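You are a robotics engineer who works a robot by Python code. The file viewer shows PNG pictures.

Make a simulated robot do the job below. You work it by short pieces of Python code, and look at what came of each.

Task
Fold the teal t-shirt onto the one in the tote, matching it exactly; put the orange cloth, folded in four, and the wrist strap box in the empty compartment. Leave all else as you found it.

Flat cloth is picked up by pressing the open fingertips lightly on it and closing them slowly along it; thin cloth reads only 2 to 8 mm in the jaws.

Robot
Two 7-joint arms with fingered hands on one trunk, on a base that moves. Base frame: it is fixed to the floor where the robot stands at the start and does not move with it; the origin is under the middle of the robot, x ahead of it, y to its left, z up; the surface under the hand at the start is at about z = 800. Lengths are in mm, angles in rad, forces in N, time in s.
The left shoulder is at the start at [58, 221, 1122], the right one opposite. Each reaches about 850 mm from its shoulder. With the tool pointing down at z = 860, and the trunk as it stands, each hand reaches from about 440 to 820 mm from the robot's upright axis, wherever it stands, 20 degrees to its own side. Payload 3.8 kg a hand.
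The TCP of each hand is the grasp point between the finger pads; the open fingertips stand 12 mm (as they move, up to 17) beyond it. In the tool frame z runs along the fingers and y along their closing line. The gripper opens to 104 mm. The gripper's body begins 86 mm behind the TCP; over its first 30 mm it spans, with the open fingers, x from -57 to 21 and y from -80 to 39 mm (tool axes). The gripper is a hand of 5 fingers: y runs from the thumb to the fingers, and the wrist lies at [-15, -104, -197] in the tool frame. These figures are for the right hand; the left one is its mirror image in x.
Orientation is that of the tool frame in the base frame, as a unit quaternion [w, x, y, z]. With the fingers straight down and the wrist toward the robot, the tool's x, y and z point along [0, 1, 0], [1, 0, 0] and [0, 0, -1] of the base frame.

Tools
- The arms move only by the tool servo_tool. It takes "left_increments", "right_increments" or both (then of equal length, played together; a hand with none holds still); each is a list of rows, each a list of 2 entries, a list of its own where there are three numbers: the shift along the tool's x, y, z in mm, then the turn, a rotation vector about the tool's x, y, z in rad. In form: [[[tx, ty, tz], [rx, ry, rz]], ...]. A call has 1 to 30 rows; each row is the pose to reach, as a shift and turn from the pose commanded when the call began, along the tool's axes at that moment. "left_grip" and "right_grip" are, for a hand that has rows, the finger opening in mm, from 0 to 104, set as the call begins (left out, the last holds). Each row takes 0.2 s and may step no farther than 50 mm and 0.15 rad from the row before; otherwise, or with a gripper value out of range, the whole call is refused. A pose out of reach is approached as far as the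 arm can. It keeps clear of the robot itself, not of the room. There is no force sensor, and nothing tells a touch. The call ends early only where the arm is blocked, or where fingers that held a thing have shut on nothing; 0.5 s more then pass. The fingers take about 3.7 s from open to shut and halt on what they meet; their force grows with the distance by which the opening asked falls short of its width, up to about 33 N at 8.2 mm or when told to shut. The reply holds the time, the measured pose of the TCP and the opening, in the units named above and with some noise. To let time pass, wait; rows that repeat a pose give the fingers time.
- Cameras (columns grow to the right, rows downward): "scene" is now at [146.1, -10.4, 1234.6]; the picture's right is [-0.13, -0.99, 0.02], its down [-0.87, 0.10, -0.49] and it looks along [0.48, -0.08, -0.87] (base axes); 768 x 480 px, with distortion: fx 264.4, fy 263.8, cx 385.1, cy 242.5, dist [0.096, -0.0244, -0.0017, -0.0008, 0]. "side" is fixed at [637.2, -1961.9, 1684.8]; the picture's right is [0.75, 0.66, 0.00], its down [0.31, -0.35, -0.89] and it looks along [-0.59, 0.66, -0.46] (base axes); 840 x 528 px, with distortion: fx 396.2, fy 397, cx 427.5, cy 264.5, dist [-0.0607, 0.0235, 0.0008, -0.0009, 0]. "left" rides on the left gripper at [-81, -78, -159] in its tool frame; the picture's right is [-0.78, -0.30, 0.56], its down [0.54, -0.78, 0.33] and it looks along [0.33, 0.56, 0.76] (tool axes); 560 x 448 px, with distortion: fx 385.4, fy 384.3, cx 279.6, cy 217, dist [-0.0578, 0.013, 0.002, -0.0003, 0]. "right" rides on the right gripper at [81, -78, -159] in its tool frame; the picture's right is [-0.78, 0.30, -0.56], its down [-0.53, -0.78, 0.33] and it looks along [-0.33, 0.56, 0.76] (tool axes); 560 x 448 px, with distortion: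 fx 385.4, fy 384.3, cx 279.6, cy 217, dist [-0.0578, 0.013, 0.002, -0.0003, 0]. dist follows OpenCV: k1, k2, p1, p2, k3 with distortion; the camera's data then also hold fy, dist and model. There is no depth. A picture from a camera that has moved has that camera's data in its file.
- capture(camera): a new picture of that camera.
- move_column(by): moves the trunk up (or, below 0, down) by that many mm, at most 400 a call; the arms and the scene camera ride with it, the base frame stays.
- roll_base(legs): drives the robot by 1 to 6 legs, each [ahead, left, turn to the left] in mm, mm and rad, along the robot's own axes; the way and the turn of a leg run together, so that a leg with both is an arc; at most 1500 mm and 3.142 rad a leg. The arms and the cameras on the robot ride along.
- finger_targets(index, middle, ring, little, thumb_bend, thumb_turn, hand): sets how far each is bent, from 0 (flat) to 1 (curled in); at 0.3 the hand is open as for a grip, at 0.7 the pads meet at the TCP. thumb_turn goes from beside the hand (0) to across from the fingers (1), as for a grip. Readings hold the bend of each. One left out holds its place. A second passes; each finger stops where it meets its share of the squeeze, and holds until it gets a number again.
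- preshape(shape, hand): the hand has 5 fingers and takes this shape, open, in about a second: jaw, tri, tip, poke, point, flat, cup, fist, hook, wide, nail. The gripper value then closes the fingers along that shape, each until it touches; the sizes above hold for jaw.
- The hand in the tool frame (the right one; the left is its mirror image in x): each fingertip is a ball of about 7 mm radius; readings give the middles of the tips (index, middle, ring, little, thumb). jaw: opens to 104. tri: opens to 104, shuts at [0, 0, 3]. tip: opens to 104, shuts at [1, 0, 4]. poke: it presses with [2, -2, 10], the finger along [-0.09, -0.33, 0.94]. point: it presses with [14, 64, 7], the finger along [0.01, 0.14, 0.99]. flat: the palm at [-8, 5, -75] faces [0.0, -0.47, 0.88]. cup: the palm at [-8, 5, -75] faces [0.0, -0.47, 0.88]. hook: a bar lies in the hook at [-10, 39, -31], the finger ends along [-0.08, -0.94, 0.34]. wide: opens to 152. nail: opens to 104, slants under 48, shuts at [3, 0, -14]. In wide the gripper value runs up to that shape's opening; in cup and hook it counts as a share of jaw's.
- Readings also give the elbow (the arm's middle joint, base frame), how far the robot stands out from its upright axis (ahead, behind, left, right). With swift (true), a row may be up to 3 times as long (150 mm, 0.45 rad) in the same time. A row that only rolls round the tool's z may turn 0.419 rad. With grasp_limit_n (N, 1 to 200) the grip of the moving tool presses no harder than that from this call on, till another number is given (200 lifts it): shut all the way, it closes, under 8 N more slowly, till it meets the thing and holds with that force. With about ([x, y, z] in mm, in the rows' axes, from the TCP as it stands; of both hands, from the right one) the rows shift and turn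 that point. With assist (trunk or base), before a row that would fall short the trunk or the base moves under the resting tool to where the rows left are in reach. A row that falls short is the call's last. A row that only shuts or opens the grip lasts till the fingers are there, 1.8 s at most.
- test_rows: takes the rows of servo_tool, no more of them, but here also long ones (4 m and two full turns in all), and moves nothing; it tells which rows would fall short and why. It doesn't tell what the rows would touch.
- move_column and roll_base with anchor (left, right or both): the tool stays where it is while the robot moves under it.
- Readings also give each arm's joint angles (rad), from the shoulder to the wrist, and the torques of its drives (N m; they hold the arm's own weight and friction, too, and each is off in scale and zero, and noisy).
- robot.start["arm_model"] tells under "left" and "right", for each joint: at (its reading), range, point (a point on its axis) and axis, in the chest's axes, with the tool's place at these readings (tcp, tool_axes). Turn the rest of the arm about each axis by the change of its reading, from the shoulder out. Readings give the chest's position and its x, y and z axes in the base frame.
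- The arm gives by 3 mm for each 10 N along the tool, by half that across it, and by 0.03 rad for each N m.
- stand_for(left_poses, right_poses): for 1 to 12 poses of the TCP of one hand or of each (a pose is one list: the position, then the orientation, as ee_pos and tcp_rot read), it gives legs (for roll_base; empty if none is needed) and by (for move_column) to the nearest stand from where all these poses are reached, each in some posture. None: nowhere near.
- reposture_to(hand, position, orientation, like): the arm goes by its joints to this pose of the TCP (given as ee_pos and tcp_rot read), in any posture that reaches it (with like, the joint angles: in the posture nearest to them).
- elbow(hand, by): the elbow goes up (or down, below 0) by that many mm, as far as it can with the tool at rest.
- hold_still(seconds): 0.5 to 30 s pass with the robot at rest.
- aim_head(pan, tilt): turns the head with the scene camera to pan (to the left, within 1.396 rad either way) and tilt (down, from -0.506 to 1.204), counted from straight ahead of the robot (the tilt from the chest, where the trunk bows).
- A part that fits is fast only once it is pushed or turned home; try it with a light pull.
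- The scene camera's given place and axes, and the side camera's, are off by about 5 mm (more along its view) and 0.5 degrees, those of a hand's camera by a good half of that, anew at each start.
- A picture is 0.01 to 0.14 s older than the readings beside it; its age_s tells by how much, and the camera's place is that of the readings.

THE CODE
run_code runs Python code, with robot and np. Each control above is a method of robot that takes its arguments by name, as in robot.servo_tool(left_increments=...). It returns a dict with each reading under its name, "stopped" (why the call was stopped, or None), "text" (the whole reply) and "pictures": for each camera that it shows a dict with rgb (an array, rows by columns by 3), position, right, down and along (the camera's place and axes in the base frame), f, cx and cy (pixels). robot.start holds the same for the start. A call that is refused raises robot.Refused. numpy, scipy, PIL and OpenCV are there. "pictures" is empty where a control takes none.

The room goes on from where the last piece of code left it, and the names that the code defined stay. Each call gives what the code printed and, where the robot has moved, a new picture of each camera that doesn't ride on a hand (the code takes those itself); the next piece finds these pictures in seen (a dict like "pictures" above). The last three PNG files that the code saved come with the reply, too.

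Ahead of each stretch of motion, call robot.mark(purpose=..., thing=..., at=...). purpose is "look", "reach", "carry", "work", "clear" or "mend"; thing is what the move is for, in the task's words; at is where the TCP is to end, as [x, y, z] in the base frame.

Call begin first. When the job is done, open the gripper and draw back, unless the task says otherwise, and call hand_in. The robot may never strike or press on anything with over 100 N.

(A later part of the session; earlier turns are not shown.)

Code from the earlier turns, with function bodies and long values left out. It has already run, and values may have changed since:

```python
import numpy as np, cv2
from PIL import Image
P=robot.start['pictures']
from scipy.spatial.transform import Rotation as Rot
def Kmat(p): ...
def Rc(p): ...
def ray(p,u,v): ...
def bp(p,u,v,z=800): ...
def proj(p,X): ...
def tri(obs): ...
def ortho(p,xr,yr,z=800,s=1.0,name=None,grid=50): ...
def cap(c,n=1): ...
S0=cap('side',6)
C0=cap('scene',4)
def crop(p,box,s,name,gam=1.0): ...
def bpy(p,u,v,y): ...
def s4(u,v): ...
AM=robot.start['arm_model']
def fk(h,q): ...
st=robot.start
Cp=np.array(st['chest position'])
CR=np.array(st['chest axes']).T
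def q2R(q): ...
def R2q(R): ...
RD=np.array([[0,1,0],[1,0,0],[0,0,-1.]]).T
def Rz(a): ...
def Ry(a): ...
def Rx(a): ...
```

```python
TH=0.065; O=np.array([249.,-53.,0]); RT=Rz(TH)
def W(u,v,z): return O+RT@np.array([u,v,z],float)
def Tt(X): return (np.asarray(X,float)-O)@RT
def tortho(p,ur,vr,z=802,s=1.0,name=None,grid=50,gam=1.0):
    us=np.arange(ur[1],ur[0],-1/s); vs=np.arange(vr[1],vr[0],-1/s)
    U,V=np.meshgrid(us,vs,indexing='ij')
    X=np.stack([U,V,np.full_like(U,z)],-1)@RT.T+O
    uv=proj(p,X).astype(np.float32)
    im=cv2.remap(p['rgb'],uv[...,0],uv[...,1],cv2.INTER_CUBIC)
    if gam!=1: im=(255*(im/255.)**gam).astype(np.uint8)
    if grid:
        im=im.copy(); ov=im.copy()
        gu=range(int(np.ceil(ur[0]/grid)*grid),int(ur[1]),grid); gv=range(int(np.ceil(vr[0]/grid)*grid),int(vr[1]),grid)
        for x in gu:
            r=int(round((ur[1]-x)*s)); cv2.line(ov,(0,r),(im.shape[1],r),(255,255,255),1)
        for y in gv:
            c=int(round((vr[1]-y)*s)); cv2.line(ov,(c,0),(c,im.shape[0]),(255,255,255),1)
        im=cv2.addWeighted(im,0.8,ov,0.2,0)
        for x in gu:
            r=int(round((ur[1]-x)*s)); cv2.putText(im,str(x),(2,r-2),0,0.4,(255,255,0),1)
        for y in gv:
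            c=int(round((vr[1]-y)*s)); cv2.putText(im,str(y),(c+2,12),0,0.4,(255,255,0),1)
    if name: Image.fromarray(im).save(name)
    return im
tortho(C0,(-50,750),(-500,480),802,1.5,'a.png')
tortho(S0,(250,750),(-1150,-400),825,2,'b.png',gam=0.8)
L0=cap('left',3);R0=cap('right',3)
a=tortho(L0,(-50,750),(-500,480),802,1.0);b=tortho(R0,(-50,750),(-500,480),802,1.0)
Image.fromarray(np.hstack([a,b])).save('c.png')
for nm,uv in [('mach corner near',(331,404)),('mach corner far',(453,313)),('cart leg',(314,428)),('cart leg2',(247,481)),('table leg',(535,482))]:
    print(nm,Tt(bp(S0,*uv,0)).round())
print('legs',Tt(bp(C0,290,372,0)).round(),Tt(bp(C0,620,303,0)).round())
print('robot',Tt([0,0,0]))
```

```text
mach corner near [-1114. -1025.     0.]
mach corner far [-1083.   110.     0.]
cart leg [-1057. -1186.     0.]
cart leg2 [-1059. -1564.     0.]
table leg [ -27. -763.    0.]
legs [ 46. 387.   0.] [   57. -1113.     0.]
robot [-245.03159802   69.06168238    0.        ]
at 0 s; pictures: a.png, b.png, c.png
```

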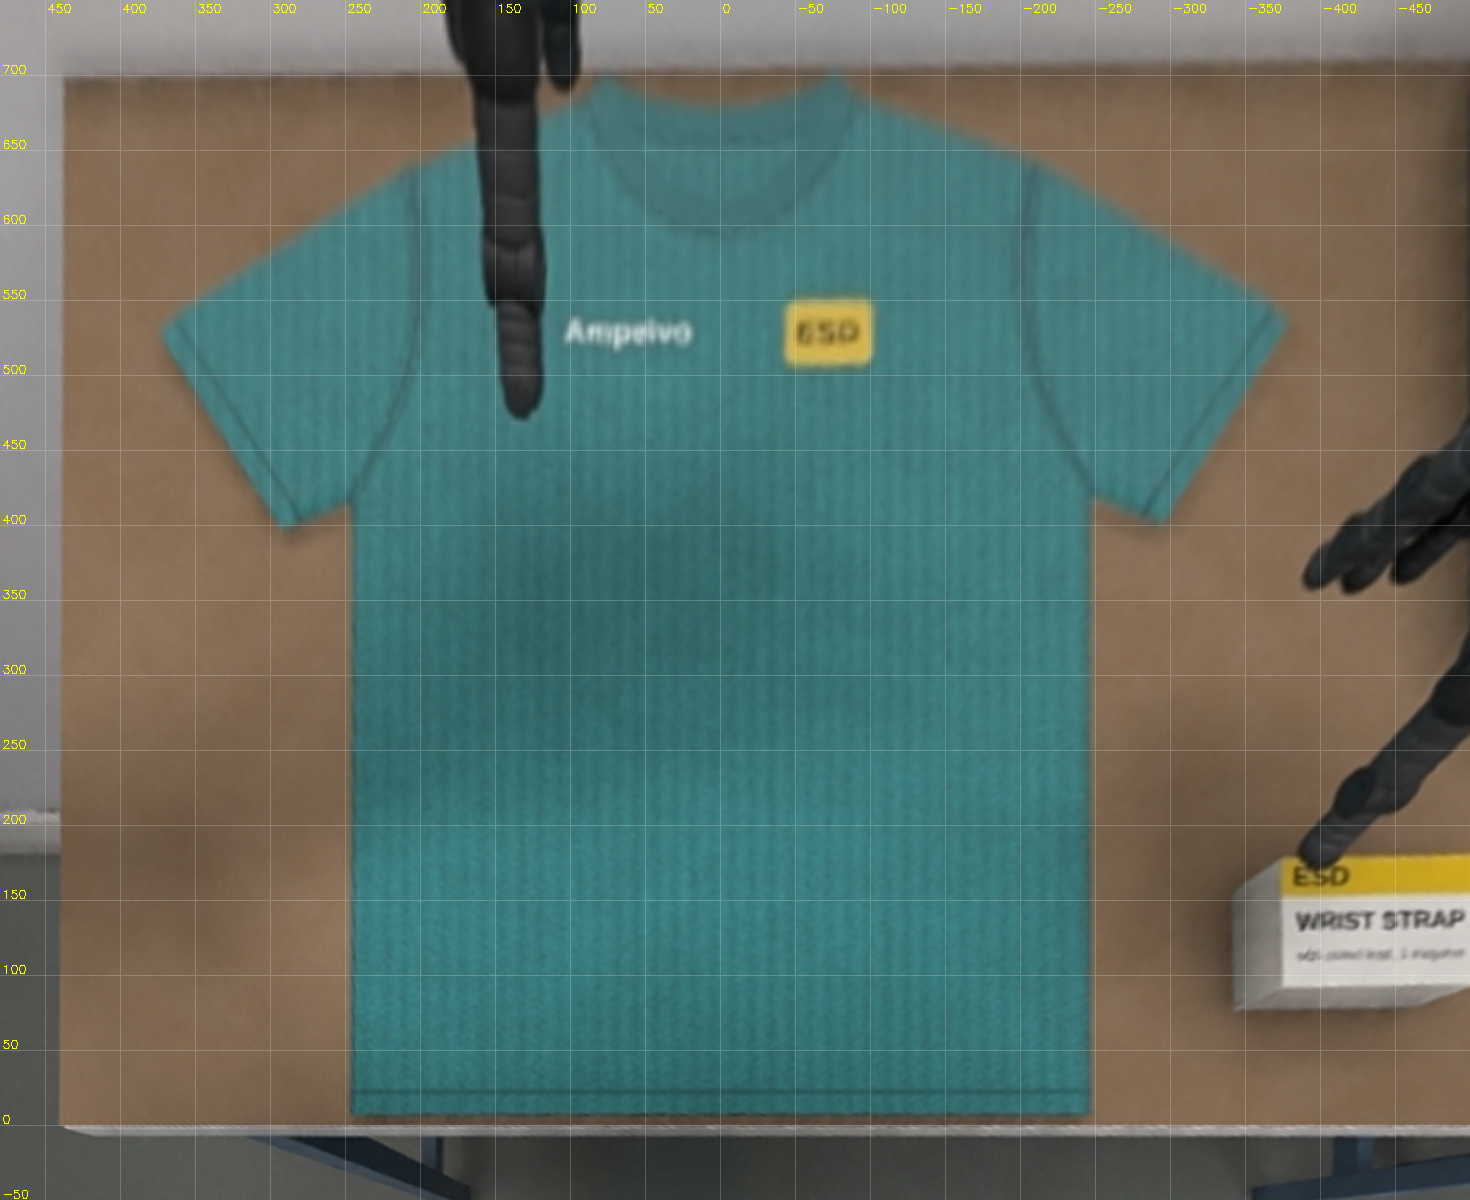

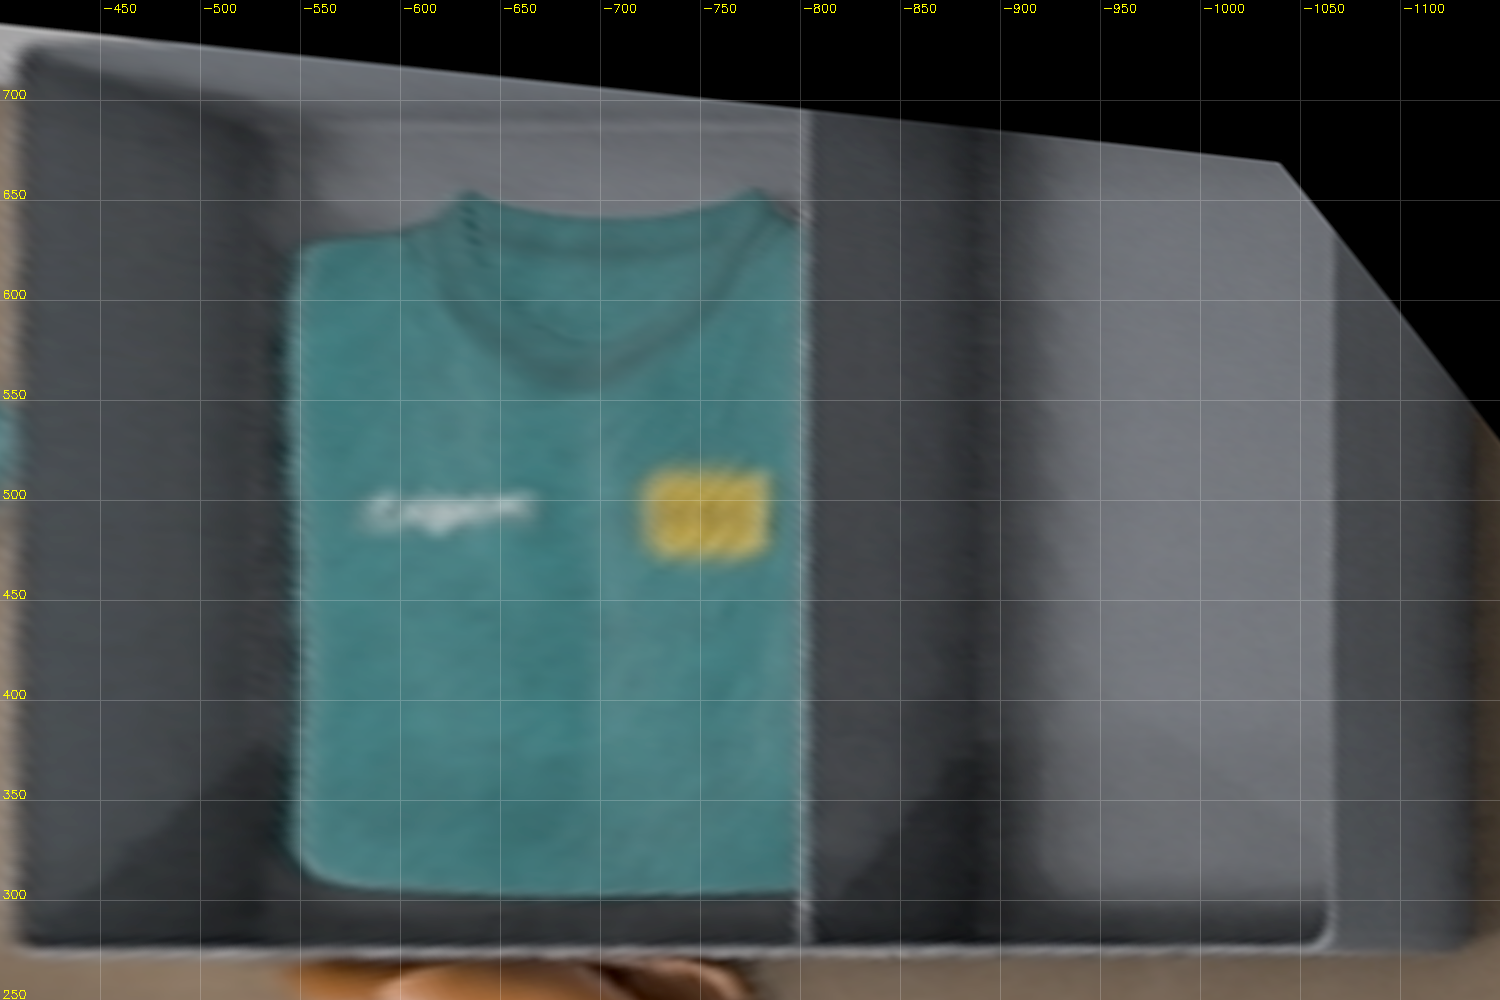

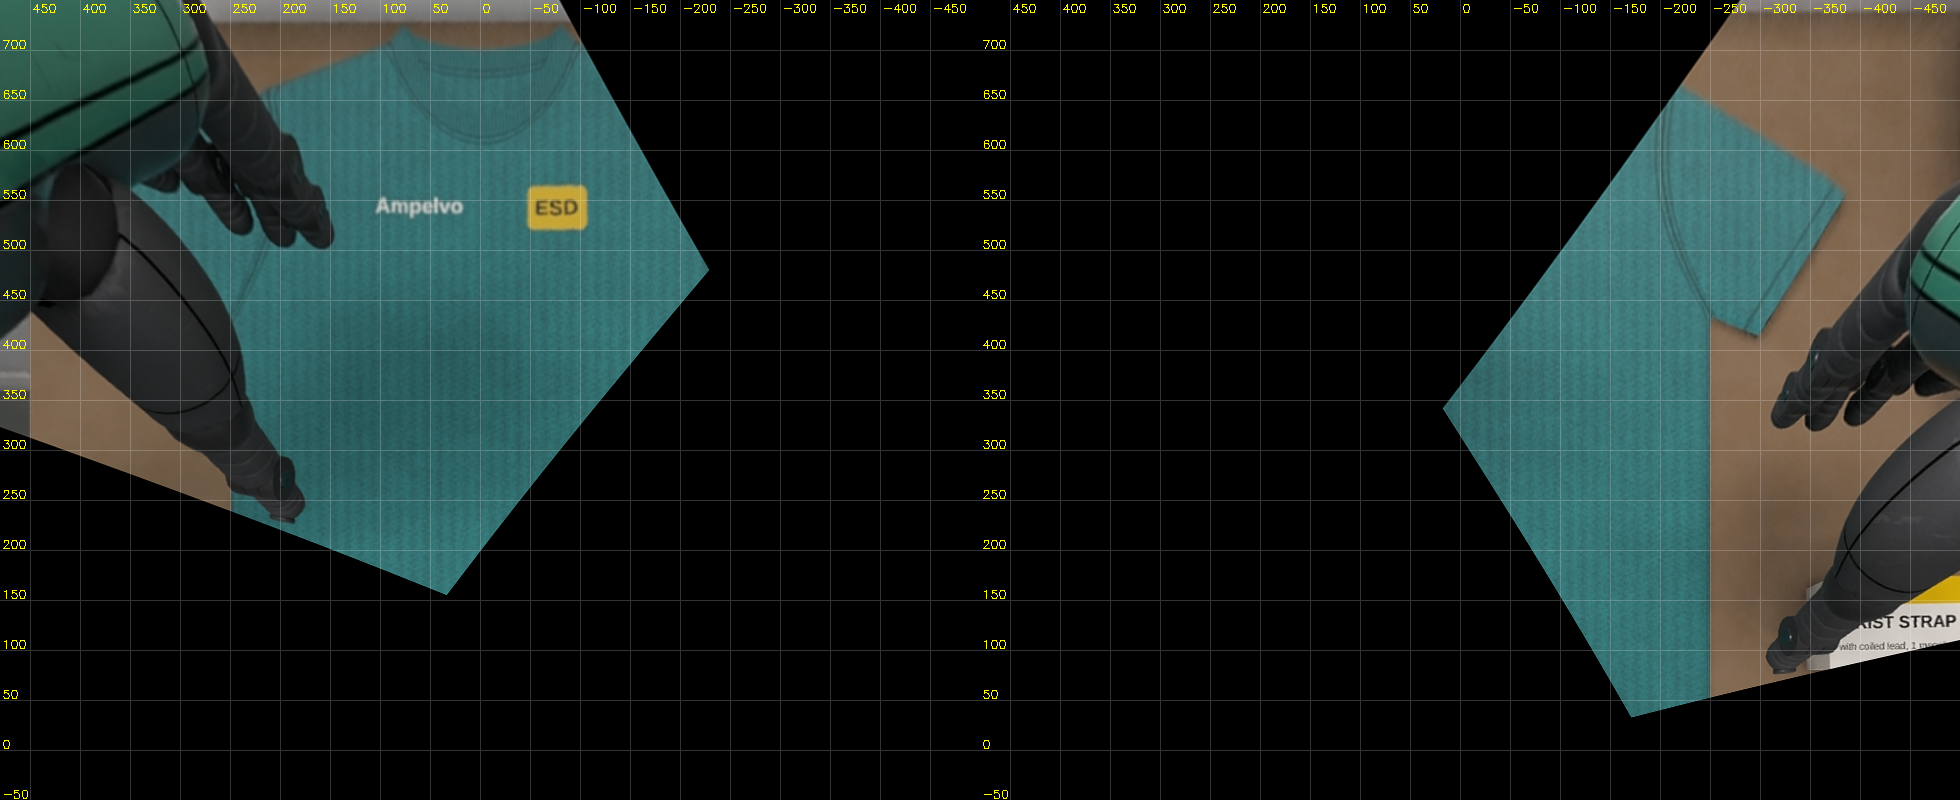

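```python
from scipy.spatial.transform import Slerp
from scipy.interpolate import PchipInterpolator
from scipy.optimize import least_squares
ST=dict(robot.start)
CMD={}
def sync(hs=('left','right')):
    for h in hs: CMD[h]=(np.array(ST[h+'_ee_pos'],float),q2R(ST[h+'_tcp_rot']))
sync()
LOG=[]
def upd(r):
    for k,v in r.items():
        if k not in('pictures',): ST[k]=v
    if r.get('stopped'): print('STOPPED:',r['stopped'])
def show():
    for h in('left','right'):
        p=np.array(ST[h+'_ee_pos']); print(h,'T',Tt(p).round(1),'err',(RT.T@(p-CMD[h][0])).round(1),'rot err',round(np.linalg.norm(Rot.from_matrix(CMD[h][1].T@q2R(ST[h+'_tcp_rot'])).as_rotvec()),3),'open',ST[h+'_opening'],'q',np.round(ST[h+'_joint angles'],2))
    b=ST['robot x, y, heading']; print('base',Tt([b[0],b[1],0])[:2].round(1),round(b[2]-TH,3),'t',ST['t'],'trunk',ST['trunk travel left (down, up)'])
def ori(yaw=0,pitch=0,roll=0):
    # table frame: yaw about z first, then the whole is leant: pitch>0 fingers point away (+u), roll>0 fingers point to +v
    return RT@Rx(roll)@Ry(-pitch)@Rz(yaw)@RD
def path(start,wps,n,ease=True,ts=None):
    Ps=np.array([start[0]]+[w[0] for w in wps]);Rs=Rot.from_matrix([start[1]]+[w[1] for w in wps])
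    if ts is None:
        d=np.linalg.norm(np.diff(Ps,axis=0),axis=1)+300*np.array([(Rs[i].inv()*Rs[i+1]).magnitude() for i in range(len(Ps)-1)])+1e-3
        ts=np.r_[0,np.cumsum(d)]
    ts=np.array(ts,float)/ts[-1]
    s=np.arange(1,n+1)/n
    if ease:
        a=0.2; vm=1/(1-a)
        s=np.where(s<a,vm*s*s/(2*a),np.where(s>1-a,1-vm*(1-s)**2/(2*a),vm*(s-a/2)))
    s=np.clip(s,0,1)
    pp=PchipInterpolator(ts,Ps)(s) if len(Ps)>2 else Ps[0]+s[:,None]*(Ps[1]-Ps[0])
    rr=Slerp(ts,Rs)(s).as_matrix()
    return list(zip(pp,rr))
def rows(h,poses):
    p0,R0=CMD[h]
    return [[(R0.T@(p-p0)).tolist(),Rot.from_matrix(R0.T@R).as_rotvec().tolist()] for p,R in poses]
def maxstep(start,poses):
    a=[start]+list(poses)
    return max(np.linalg.norm(a[i+1][0]-a[i][0]) for i in range(len(poses))),max(Rot.from_matrix(a[i][1].T@a[i+1][1]).magnitude() for i in range(len(poses)))
def plan(L=None,R=None,v=35,w=0.11,nmin=2,ts=None,ease=True):
    hs={h:x for h,x in(('left',L),('right',R)) if x is not None}
    for n in range(nmin,200):
        out={h:path(CMD[h],x,n,ease,ts) for h,x in hs.items()}
        ms=[maxstep(CMD[h],out[h]) for h in hs]
        if all(m[0]<=v and m[1]<=w for m in ms): return out
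def test(pl):
    n=len(next(iter(pl.values()))); idx=np.unique(np.linspace(0,n-1,min(n,30)).round().astype(int))
    r=robot.test_rows(**{h+'_increments':rows(h,[pl[h][i] for i in idx]) for h in pl}); print('test(%d rows):'%n,r['text']); return r
def run(pl,lg=None,rg=None,**kw):
    n=len(next(iter(pl.values()))); k=int(np.ceil(n/30)); cuts=np.linspace(0,n,k+1).round().astype(int)
    for a,b in zip(cuts[:-1],cuts[1:]):
        args={h+'_increments':rows(h,pl[h][a:b]) for h in pl}
        if a==0:
            if lg is not None: args['left_grip']=lg
            if rg is not None: args['right_grip']=rg
        r=robot.servo_tool(**args,**kw); upd(r); LOG.append(r['text'])
        for h in pl: CMD[h]=pl[h][b-1]
        if r.get('stopped'):
            print(r['text']); sync(list(pl)); return r
    return r
def hold(n,hs=('left','right')): return {h:[CMD[h]]*n for h in hs}
def base_to(u,v,hd=0,**kw):
    b=ST['robot x, y, heading']; X=W(u,v,0); d=Rz(-b[2])@(X-np.array([b[0],b[1],0])); dth=TH+hd-b[2]
    # a leg is an arc: way along the robot's own axes while turning
    if abs(dth)>1e-4:
        d=Rz(-dth/2)@d*((dth/2)/np.sin(dth/2))
    r=robot.roll_base(legs=[[float(d[0]),float(d[1]),float(dth)]],**kw); upd(r); LOG.append(r['text']); sync(); return r
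def column(by,**kw):
    r=robot.move_column(by=by,**kw); upd(r); LOG.append(r['text']); sync(); return r
def chest(u=None,v=None,hd=0,dz=0,tilt=0.169,dx=0):
    if u is None: return np.array(ST['chest position']),np.array(ST['chest axes']).T
    Rb=Rz(TH+hd); return W(u,v,0)+Rb@np.array([19.3+dx,0,1129+dz]),Rb@Ry(tilt)
def ik(h,pose,ch,q0,it=80):
    p=ch[1].T@(pose[0]-ch[0]);R=ch[1].T@pose[1]; q=np.array(q0,float); rg=np.array(AM[h]['range']); lo=rg[:,0]+0.03;hi=rg[:,1]-0.03
    for _ in range(it):
        pp,RR,pts,ax=fk(h,q); e=np.r_[p-pp,200*Rot.from_matrix(R@RR.T).as_rotvec()]
        if np.linalg.norm(e)<0.2: break
        J=np.r_[np.cross(ax,pp-pts).T,200*ax.T]
        for _2 in range(3):
            dq=J.T@np.linalg.solve(J@J.T+200*np.eye(6),e)
            blk=((q<=lo+1e-6)&(dq<0))|((q>=hi-1e-6)&(dq>0))
            if not blk.any(): break
            J=J.copy();J[:,blk]=0
        dq*=min(1,0.25/(np.abs(dq).max()+1e-9)); q=np.clip(q+dq,lo,hi)
    return q,np.linalg.norm(e),pts@ch[1].T+ch[0]
def trace(h,poses,ch,q0=None,pr=True):
    q=np.array(ST[h+'_joint angles'] if q0 is None else q0)
    for ps in poses:
        q,e,pts=ik(h,ps,ch,q)
        if pr: print(h,Tt(ps[0]).round(),'e%.1f'%e,q.round(2),'elb',Tt(pts[3]).round(),'sw',np.linalg.norm(pts[5]-pts[1]).round())
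    return q
for h,s in(('left',1),('right',-1)):
    ch=chest(-520,0)
    q=trace(h,[(W(u,s*215,z),ori(0,p)) for u,z,p in[(50,900,0),(50,812,0),(150,1000,0.3),(230,1250,0.8),(200,1460,1.2),(-30,1460,1.2),(-30,1320,1.0),(120,1270,0.9),(270,1180,0.8)]],ch)
    ch=chest(-210,70)
    q=trace(h,[(W(u,70+s*215,z),ori(0,p)) for u,z,p in[(270,1180,0.8),(450,1050,0.6),(580,900,0.6),(630,825,0.6)]],ch,q)
```

```text
left [ 50. 215. 900.] e0.0 [ 1.36  1.02 -1.2   1.91  0.91 -1.26  0.9 ] elb [-293.  455. 1067.] sw 408.0
left [ 50. 215. 812.] e0.2 [ 1.22  0.99 -1.28  1.85  0.75 -1.09  0.97] elb [-298.  450. 1040.] sw 422.0
left [ 150.  215. 1000.] e0.0 [ 1.48  0.88 -1.14  1.7   0.77 -1.13  0.84] elb [-259.  430. 1082.] sw 455.0
left [ 230.  215. 1250.] e0.1 [ 1.76  0.68 -1.03  1.4   0.59 -0.94  0.73] elb [-220.  386. 1143.] sw 514.0
left [ 200.  215. 1460.] e0.1 [ 1.99  0.58 -0.95  1.24  0.44 -0.79  0.72] elb [-217.  361. 1203.] sw 539.0
left [ -30.  215. 1460.] e0.0 [ 2.02  0.97 -0.77  2.04  0.67 -1.32  0.84] elb [-293.  451. 1193.] sw 376.0
left [ -30.  215. 1320.] e0.0 [ 1.79  1.2  -0.77  2.33  0.73 -1.33  1.01] elb [-337.  486. 1149.] sw 301.0
left [ 120.  215. 1270.] e0.0 [ 1.7   0.95 -0.95  1.91  0.54 -1.11  0.92] elb [-272.  445. 1131.] sw 408.0
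left [ 270.  215. 1180.] e0.0 [ 1.66  0.64 -1.07  1.29  0.48 -0.79  0.81] elb [-212.  375. 1117.] sw 531.0
left [ 270.  285. 1180.] e14.5 [ 1.45  1.33 -0.71  2.48  0.75 -1.31  1.1 ] elb [ -61.  571. 1119.] sw 259.0
left [ 450.  285. 1050.] e0.0 [ 1.31  0.97 -0.97  1.92  0.45 -1.05  0.98] elb [  24.  518. 1060.] sw 405.0
left [580. 285. 900.] e0.1 [ 1.24  0.59 -1.08  1.19  0.19 -0.59  1.01] elb [  81.  432. 1011.] sw 547.0
left [630. 285. 825.] e0.0 [ 1.29  0.25 -1.08  0.5   0.05 -0.23  1.05] elb [ 116.  339. 1011.] sw 615.0
right [  50. -215.  900.] e0.0 [-0.65  2.39  0.56  1.91  1.25 -0.66  1.27] elb [-280. -408. 1258.] sw 408.0
right [  50. -215.  812.] e0.0 [-0.88  2.44  0.55  1.84  0.94 -0.59  1.54] elb [-247. -398. 1217.] sw 423.0
right [ 150. -215. 1000.] e0.1 [-0.62  2.48  0.61  1.7   1.11 -0.57  1.36] elb [-273. -387. 1274.] sw 455.0
right [ 230. -215. 1250.] e0.0 [-0.54  2.54  0.81  1.4   0.91 -0.52  1.4 ] elb [-282. -370. 1301.] sw 514.0
right [ 200. -215. 1460.] e0.2 [-0.47  2.54  1.03  1.24  0.65 -0.51  1.44] elb [-298. -366. 1318.] sw 539.0
right [ -30. -215. 1460.] e0.0 [ 0.04  2.07  1.04  2.04  0.88 -0.94  1.26] elb [-426. -465. 1283.] sw 376.0
right [ -30. -215. 1320.] e0.0 [ 0.    1.9   0.94  2.33  0.84 -1.05  1.31] elb [-425. -490. 1234.] sw 301.0
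right [ 120. -215. 1270.] e0.1 [-0.32  2.22  0.85  1.91  0.68 -0.77  1.51] elb [-352. -440. 1285.] sw 408.0
right [ 270. -215. 1180.] e0.1 [-0.79  2.54  0.95  1.29  0.65 -0.51  1.51] elb [-243. -368. 1253.] sw 531.0
right [ 270. -145. 1180.] e14.5 [-0.34  1.75  1.05  2.48  0.81 -1.14  1.28] elb [-101. -434. 1183.] sw 259.0
right [ 450. -145. 1050.] e0.0 [-0.76  2.2   0.89  1.92  0.53 -0.78  1.58] elb [  12. -374. 1222.] sw 405.0
right [ 580. -145.  900.] e29.3 [-1.12  2.54  0.78  1.34  0.11 -0.47  2.11] elb [  96. -300. 1172.] sw 524.0
right [ 630. -145.  825.] e107.2 [-1.12  2.54  0.66  1.38 -0.1  -0.53  2.37] elb [  96. -302. 1170.] sw 537.0
at 0 s; pictures: none, as the robot has not moved
```

```python
robot.mark(purpose='reach',thing='teal t-shirt',at=W(50,215,812).tolist())
r=base_to(-520,0); print(r['text']); show()
pl=plan(L=[(W(52,215,870),ori())],R=[(W(52,-215,870),ori())],v=30)
t=test(pl); print({k:v for k,v in t.items() if k!='pictures'})
```

```text
t: 2.3
left_ee_pos: [254.0, -5.7, 1017.6]
left_tcp_rot: [0.003, 0.686, 0.728, 0.003]
left_opening: 103.6
left_shape: jaw
left_bend: [0.3, 0.3, 0.3, 0.3, 0.3, 0.97]
left_fingertips: [[-6.2, 58.4, 3.9], [10.5, 58.8, 4.3], [28.4, 60.1, -0.5], [42.2, 56.6, -18.9], [-0.2, -59.2, 2.1]]
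left_joint angles: [1.618, 0.585, -1.173, 1.946, 0.956, -1.71, 1.183]
left_joint torques: [14.48, 0.38, 7.48, 1.25, -0.79, 0.43, -0.08]
left_elbow: [32.0, 290.9, 1102.1]
right_ee_pos: [161.1, -345.7, 967.1]
right_tcp_rot: [0.002, 0.684, 0.73, 0.002]
right_opening: 103.6
right_shape: jaw
right_bend: [0.3, 0.3, 0.3, 0.3, 0.3, 0.97]
right_fingertips: [[6.5, 58.3, 3.1], [-10.7, 58.8, 3.8], [-28.2, 59.6, 0.6], [-42.8, 56.3, -18.7], [0.1, -58.5, 1.8]]
right_joint angles: [0.508, 2.044, -0.29, 2.485, 1.354, -0.836, 1.0]
right_joint torques: [7.41, 9.8, 5.85, -2.97, -0.75, 0.5, 0.03]
right_elbow: [-187.8, -569.0, 1249.9]
trunk travel left (down, up): [-203.0, 254.0]
robot x, y, heading: [-259.4, -88.8, 0.06]
stands out: [590.0, 390.0, 430.0, 570.0]
chest position: [-243.2, -86.9, 1129.0]
chest axes: [[0.984, 0.0616, -0.1674], [-0.0624, 0.9981, 0.0004], [0.1671, 0.0101, 0.9859]]
head pan, tilt: [-0.133, 0.894]
left T [   8.1   46.9 1017.6] err [0. 0. 0.] rot err 0.0 open 103.6 q [ 1.62  0.58 -1.17  1.95  0.96 -1.71  1.18]
right T [-106.7 -286.4  967.1] err [0. 0. 0.] rot err 0.0 open 103.6 q [ 0.51  2.04 -0.29  2.48  1.35 -0.84  1.  ]
base [-509.7   -2.7] -0.005 t 2.3 trunk [-203.0, 254.0]
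test(10 rows): every row is in reach
left fingertips at the last pose, as now bent (base frame): [[346.0, 163.0, 867.0], [345.0, 180.0, 866.0], [345.0, 197.0, 870.0], [341.0, 212.0, 889.0], [228.0, 161.0, 868.0]]
right fingertips at the last pose, as now bent (base frame): [[373.0, -254.0, 867.0], [375.0, -271.0, 866.0], [376.0, -288.0, 870.0], [375.0, -303.0, 889.0], [257.0, -268.0, 868.0]]
{'stopped': None, 'text': 'every row is in reach\nleft fingertips at the last pose, as now bent (base frame): [[346.0, 163.0, 867.0], [345.0, 180.0, 866.0], [345.0, 197.0, 870.0], [341.0, 212.0, 889.0], [228.0, 161.0, 868.0]]\nright fingertips at the last pose, as now bent (base frame): [[373.0, -254.0, 867.0], [375.0, -271.0, 866.0], [376.0, -288.0, 870.0], [375.0, -303.0, 889.0], [257.0, -268.0, 868.0]]', 'every row is in reach': '', 'left fingertips at the last pose, as now bent (base frame)': [[346.0, 163.0, 867.0], [345.0, 180.0, 866.0], [345.0, 197.0, 870.0], [341.0, 212.0, 889.0], [228.0, 161.0, 868.0]], 'right fingertips at the last pose, as now bent (base frame)': [[373.0, -254.0, 867.0], [375.0, -271.0, 866.0], [376.0, -288.0, 870.0], [375.0, -303.0, 889.0], [257.0, -268.0, 868.0]]}
at 2 s; pictures: scene, side
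```

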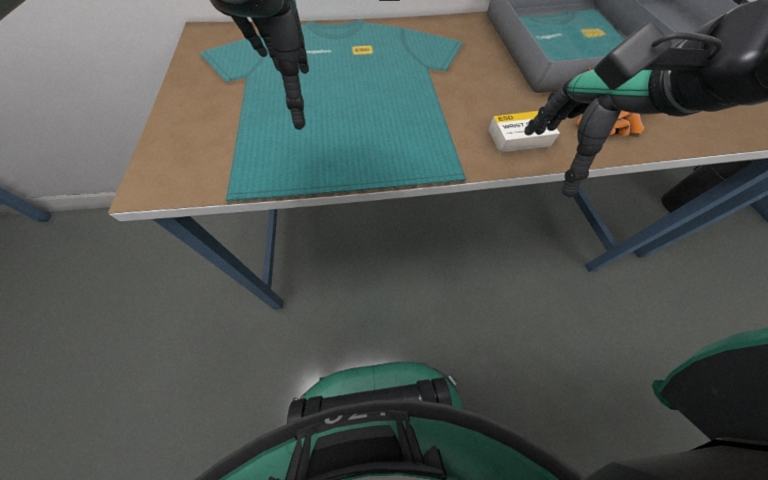

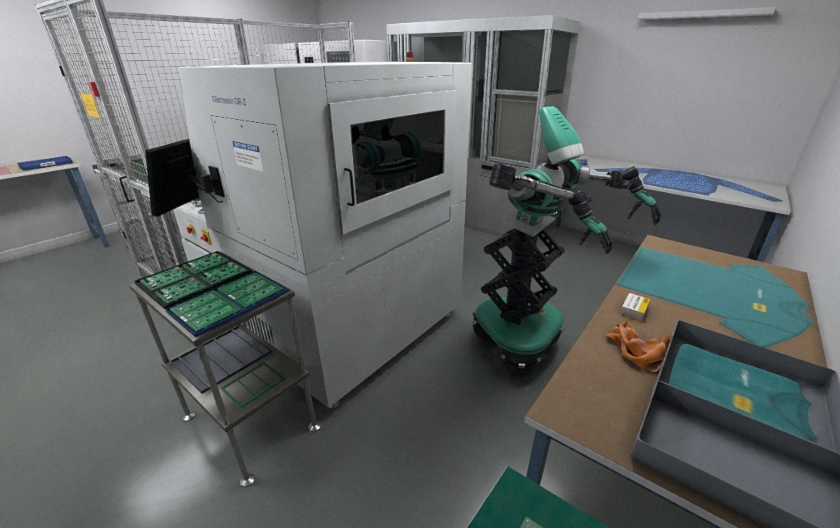

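```python
C1=cap('scene',6);L1=cap('left',2);R1=cap('right',2)
crop(C1,(470,0,690,130),6,'a.png',0.8)
r=run(pl,lg=54,rg=54); show(); print(ST['left_fingertips'],ST['right_fingertips'])
L2=cap('left',2);R2=cap('right',2);C2=cap('scene',4)
Image.fromarray(np.hstack([L2['rgb'],R2['rgb']])).save('b.png')
a=tortho(L2,(-50,250),(100,350),802,3);b=tortho(R2,(-50,250),(-350,-100),802,3)
Image.fromarray(np.hstack([a,b])).save('c.png')
```

```text
left T [ 53.2 215.  869.7] err [ 1.2 -0.  -0.3] rot err 0.001 open 53.3 q [ 1.3   1.03 -1.21  1.92  0.85 -1.2   0.93]
right T [  53.  -215.3  870.1] err [ 1.  -0.3  0.1] rot err 0.003 open 53.3 q [-0.75  2.36  0.6   1.92  1.12 -0.68  1.36]
base [-509.1   -2.5] -0.005 t 5.4 trunk [-203.0, 254.0]
[[-6.3, 34.4, 3.8], [10.5, 34.2, 3.9], [26.4, 34.9, 0.8], [42.5, 36.9, -13.1], [0.2, -34.9, 1.7]] [[7.0, 34.2, 3.6], [-11.2, 34.0, 2.6], [-27.3, 34.1, -0.1], [-42.1, 36.2, -12.8], [-0.2, -34.0, 3.0]]
at 5 s; pictures: scene, side, a.png, b.png, c.png
```

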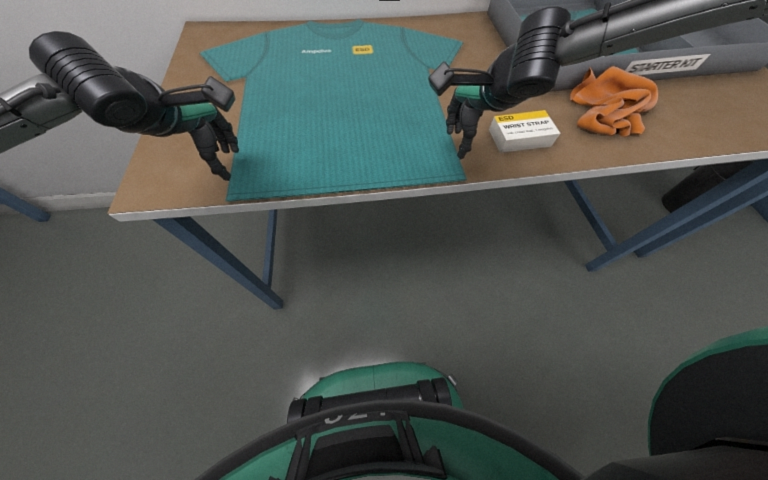

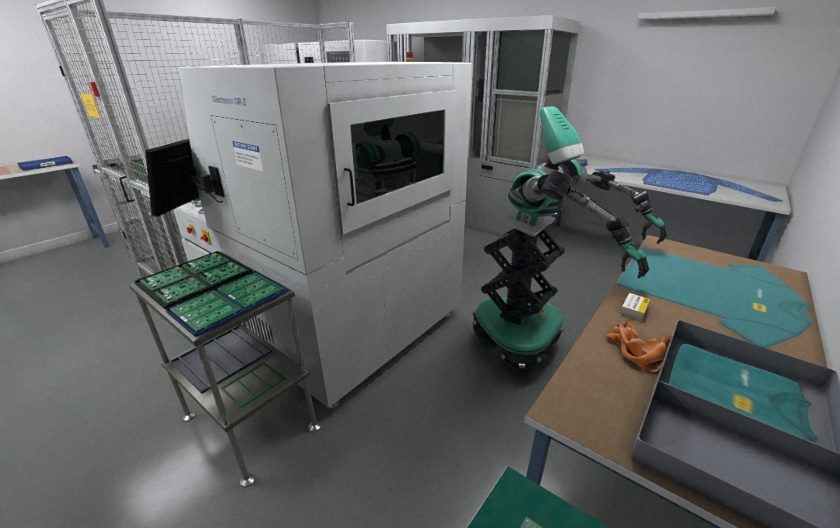

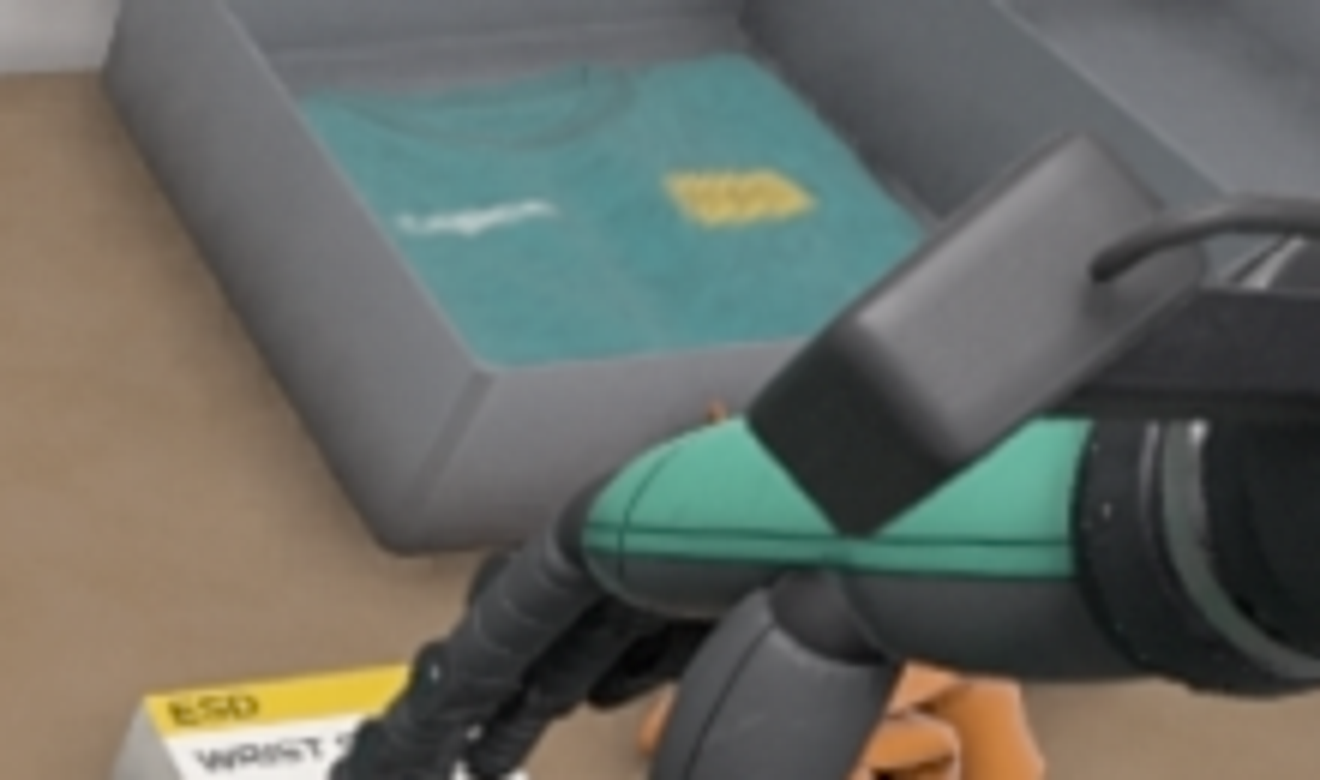

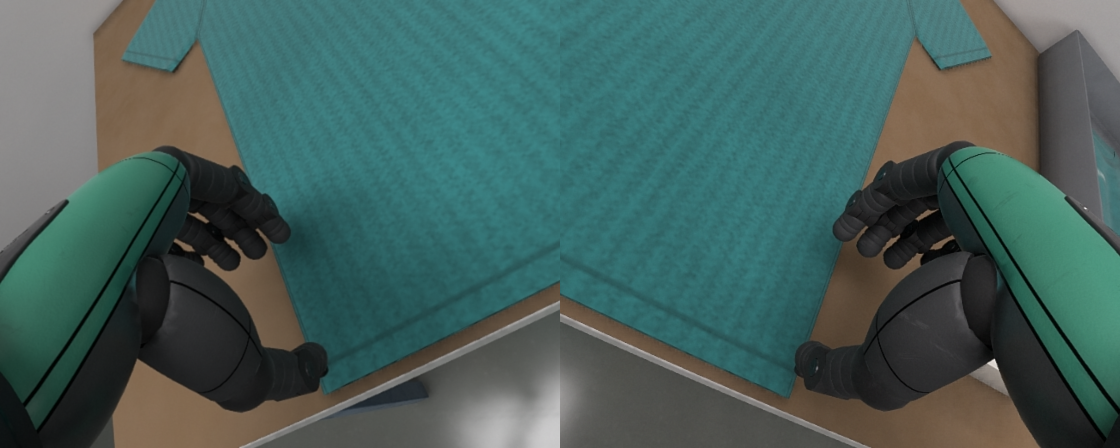

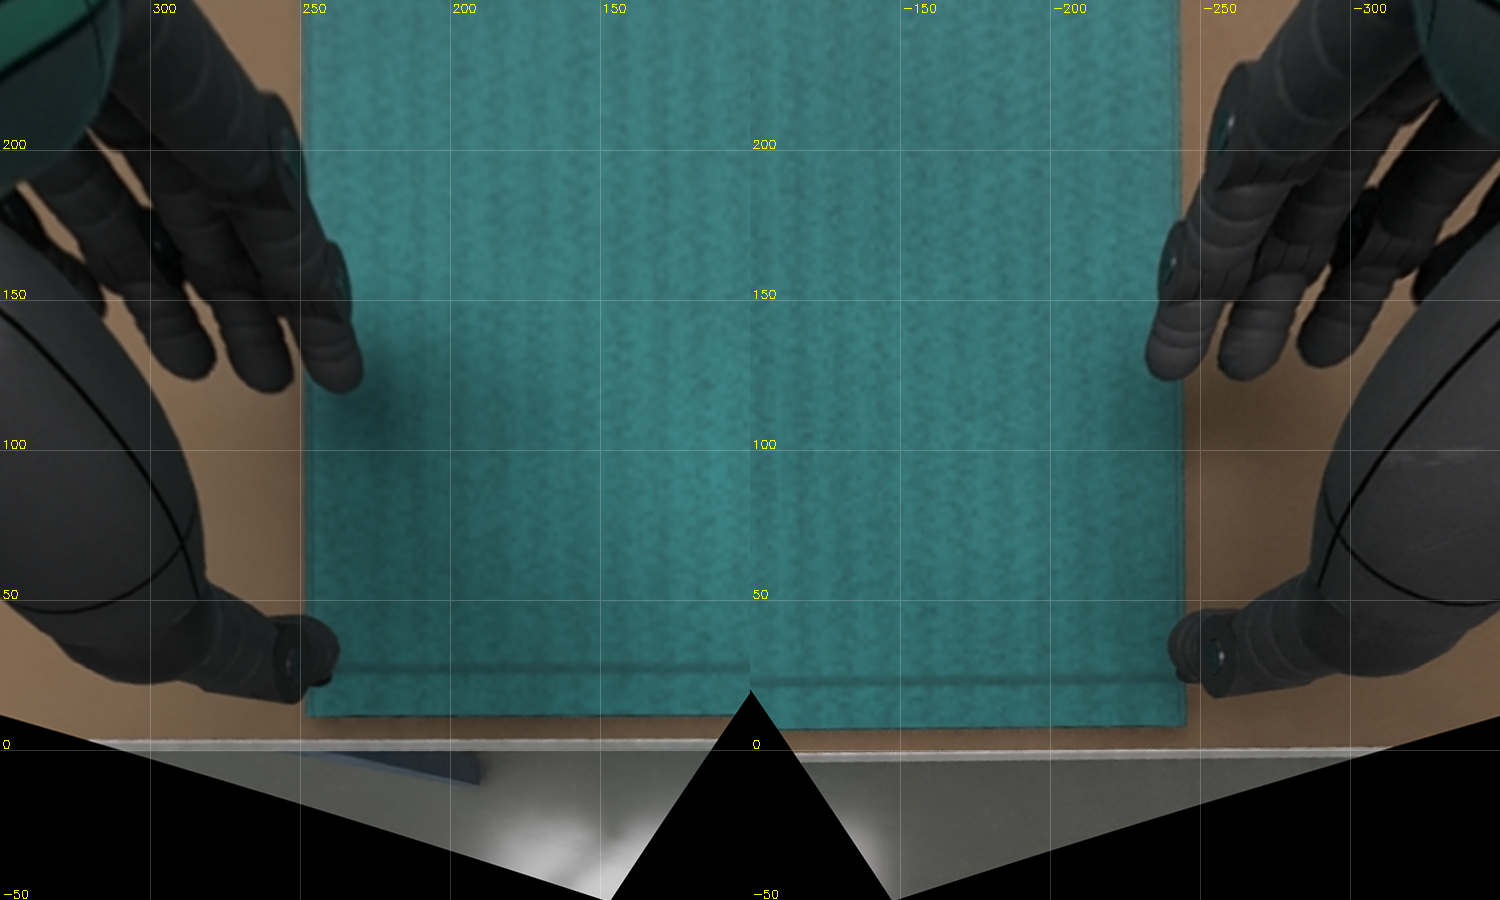

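```python
def rays(p,uv):
    n=cv2.undistortPointsIter(np.asarray(uv,float).reshape(-1,1,2),Kmat(p),np.array(p['dist'],float),None,None,(3,100,1e-9)).reshape(-1,2)
    return np.c_[n,np.ones(len(n))]
def edgepts(p,maxn=400):
    a=cv2.GaussianBlur(p['rgb'].astype(np.float32),(0,0),0.8)
    f=(a[...,1]-a[...,0])/(a[...,1]+a[...,0]+1)
    teal=f>0.18; brown=f<-0.07
    k=np.ones((9,9),np.uint8)
    near=(cv2.dilate(teal.astype(np.uint8),k)>0)&(cv2.dilate(brown.astype(np.uint8),k)>0)
    g=f-0.10; pts=[]
    i,j=np.where((g[:,:-1]*g[:,1:]<0)&near[:,:-1]); pts.append(np.c_[j+g[i,j]/(g[i,j]-g[i,j+1]),i])
    i,j=np.where((g[:-1]*g[1:]<0)&near[:-1]); pts.append(np.c_[j,i+g[i,j]/(g[i,j]-g[i+1,j])])
    pts=np.vstack(pts); 
    if len(pts)>maxn: pts=pts[np.random.RandomState(0).choice(len(pts),maxn,replace=False)]
    return pts
def adj(p,e):
    q=dict(p); R=Rc(p); R2=Rot.from_rotvec(e[3:]).as_matrix().T@R
    q['position']=np.array(p['position'])+R.T@e[:3]; q['right'],q['down'],q['along']=R2; return q
pics=[('scene',C0),('scene',C1),('scene',C2),('left',L0),('left',L1),('left',L2),('right',R0),('right',R1),('right',R2),('side',S0)]
EP=[rays(p,edgepts(p)) for _,p in pics]
def segd(Q,poly):
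    A=poly[:-1];B=poly[1:];d=B-A; t=np.clip(((Q[:,None]-A)*d).sum(-1)/(d*d).sum(-1),0,1)
    v=Q[:,None]-A-t[...,None]*d; D=np.linalg.norm(v,axis=-1); k=D.argmin(1); r=np.arange(len(Q))
    return D[r,k]*np.sign(v[r,k,0]*d[k,1]-v[r,k,1]*d[k,0])
cams=['scene','left','right','side']
sh0=np.array([246,415,292,398,377,540,208,645,90,692.])
def model(x):
    e={c:x[6*i:6*i+6] for i,c in enumerate(cams)}; z,u0,v0,th=x[24:28]; s=x[28:38]; off=x[38:].reshape(-1,3)
    poly=np.array([[0,0],[s[0],0],[s[0],s[1]],[s[2],s[3]],[s[4],s[5]],[s[6],s[7]],[s[8],s[9]]])
    out=[]
    for k,((c,p),n) in enumerate(zip(pics,EP)):
        q=adj(p,e[c]); o=q['position']+off[k]; d=n@Rc(q); t=(z-o[2])/d[:,2]; X=Tt(o+d*t[:,None])
        Y=(X-[u0,v0,0])@Rz(th); Q=np.c_[np.abs(Y[:,1]),Y[:,0]]
        sig=t*np.linalg.norm(d,axis=1)**2/np.abs(d[:,2])/p['f']
        out.append((segd(Q,poly),sig,Q))
    return out
x0=np.r_[np.zeros(24),802,9,0,0,sh0,np.zeros(3*len(pics))]
pri=np.r_[[5,5,7,.009,.009,.009],[3,3,4,.005,.005,.005]*2,[5,5,7,.009,.009,.009],100,100,100,1,[100]*10,np.concatenate([[2.]*3 if c in('left','right') else [0.7]*3 for c,_ in pics])]
o=model(x0); EP=[n[(np.abs(d)<35)&(Q[:,1]<680)] for n,(d,s,Q) in zip(EP,o)]
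def res(x): return np.r_[np.concatenate([np.tanh(d/s/2.0)*2*0.4 for d,s,_ in model(x)]),(x-x0)/pri]
def res0(x): return np.r_[np.concatenate([d/s*0.2 for d,s,_ in model(x)]),(x-x0)/pri]
x=least_squares(res0,x0,x_scale=np.minimum(pri,5),loss='soft_l1').x
x=least_squares(res,x,x_scale=np.minimum(pri,5)).x
np.set_printoptions(suppress=True,linewidth=150)
for i,c in enumerate(cams): print(c,x[6*i:6*i+3].round(1),x[6*i+3:6*i+6].round(4))
print(x[24:28].round(3),x[28:38].round(1)); print(x[38:].reshape(-1,3).round(1))
print([ (len(d),np.median(np.abs(d)).round(2)) for d,s,_ in model(x)])
CE={c:x[6*i:6*i+6].copy() for i,c in enumerate(cams)}
```

```text
scene [ 3.6 -1.1 -5.6] [ 0.0061 -0.0085 -0.0001]
left [-1.   1.6 -0.2] [-0.0041  0.0011  0.0002]
right [-0.1 -0.4  3.2] [-0.0025 -0.0004  0.0013]
side [-0.  -0.3  0.3] [-0.0009  0.001  -0.0011]
[807.133   8.023   0.292   0.003] [246.9 416.8 295.5 397.2 382.3 535.9 224.2 636.6  64.5 698.3]
[[ 0.1 -0.1  0.2]
 [-0.   0.  -0.1]
 [-0.   0.1 -0.1]
 [ 0.1  0.2  0.3]
 [ 0.2  0.2  0.5]
 [-0.9  0.3 -0.7]
 [ 0.1  1.7 -1. ]
 [-0.3  2.  -2. ]
 [ 0.9 -3.7  2.3]
 [-0.   0.   0. ]]
[(364, np.float64(0.2)), (346, np.float64(0.23)), (334, np.float64(0.42)), (85, np.float64(0.22)), (328, np.float64(0.08)), (349, np.float64(0.05)), (361, np.float64(0.27)), (379, np.float64(0.16)), (344, np.float64(0.31)), (281, np.float64(1.04))]
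at 5 s; pictures: none, as the robot has not moved
```

```python
_cap=cap
def cap(c,n=1): return adj(_cap(c,n),CE[c])
def tips(h):
    return (Tt(np.array(ST[h+'_fingertips'])@q2R(ST[h+'_tcp_rot']).T+np.array(ST[h+'_ee_pos']))).round(1)
def tq():
    for h in('left','right'): print(h,ST[h+'_joint torques'],'bend',ST[h+'_bend'],'tips',tips(h)[[0,1,2,4]].tolist())
tq()
pl=plan(L=[(W(55,214,814),ori())],R=[(W(52,-212,814),ori())],v=14)
r=run(pl); show(); tq()
def hands(name='b.png',s=1.6):
    global LL,RR
    LL=cap('left');RR=cap('right')
    im=Image.fromarray(np.hstack([LL['rgb'],RR['rgb']])); im.resize((int(im.width*s),int(im.height*s)),Image.BICUBIC).save(name)
hands()
```

```text
left [13.5, 2.37, 8.26, 2.02, -0.55, 0.52, -0.1] bend [0.49, 0.49, 0.49, 0.49, 0.5, 1.0] tips [[87.6, 208.7, 865.9], [87.4, 225.5, 865.8], [88.1, 241.4, 868.9], [18.3, 215.2, 868.0]]
right [20.76, 4.11, 6.16, -3.02, -0.55, 0.24, -0.06] bend [0.49, 0.5, 0.49, 0.49, 0.5, 1.0] tips [[87.2, -208.3, 866.5], [87.0, -226.5, 867.5], [87.2, -242.5, 870.3], [19.0, -215.6, 867.1]]
left T [ 55.8 213.9 817.2] err [ 0.8 -0.1  3.2] rot err 0.007 open 53.6 q [ 1.23  1.01 -1.28  1.87  0.75 -1.09  0.98]
right T [  52.7 -212.2  814.1] err [ 0.7 -0.2  0.1] rot err 0.003 open 53.3 q [-0.91  2.4   0.61  1.87  0.93 -0.64  1.51]
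base [-509.2   -2.6] -0.005 t 7.1 trunk [-203.0, 254.0]
left [9.82, 3.56, 5.3, 2.05, 0.07, 0.08, -0.09] bend [0.49, 0.5, 0.49, 0.49, 0.5, 1.0] tips [[90.2, 207.6, 813.7], [90.0, 225.0, 814.1], [90.7, 240.3, 816.6], [20.9, 214.3, 814.2]]
right [20.82, 3.28, 6.18, -2.3, -0.56, 0.02, -0.05] bend [0.49, 0.5, 0.49, 0.49, 0.5, 1.0] tips [[86.9, -205.2, 810.5], [86.7, -223.4, 811.5], [86.8, -239.5, 814.1], [18.7, -212.4, 811.1]]
at 7 s; pictures: scene, side, b.png
```

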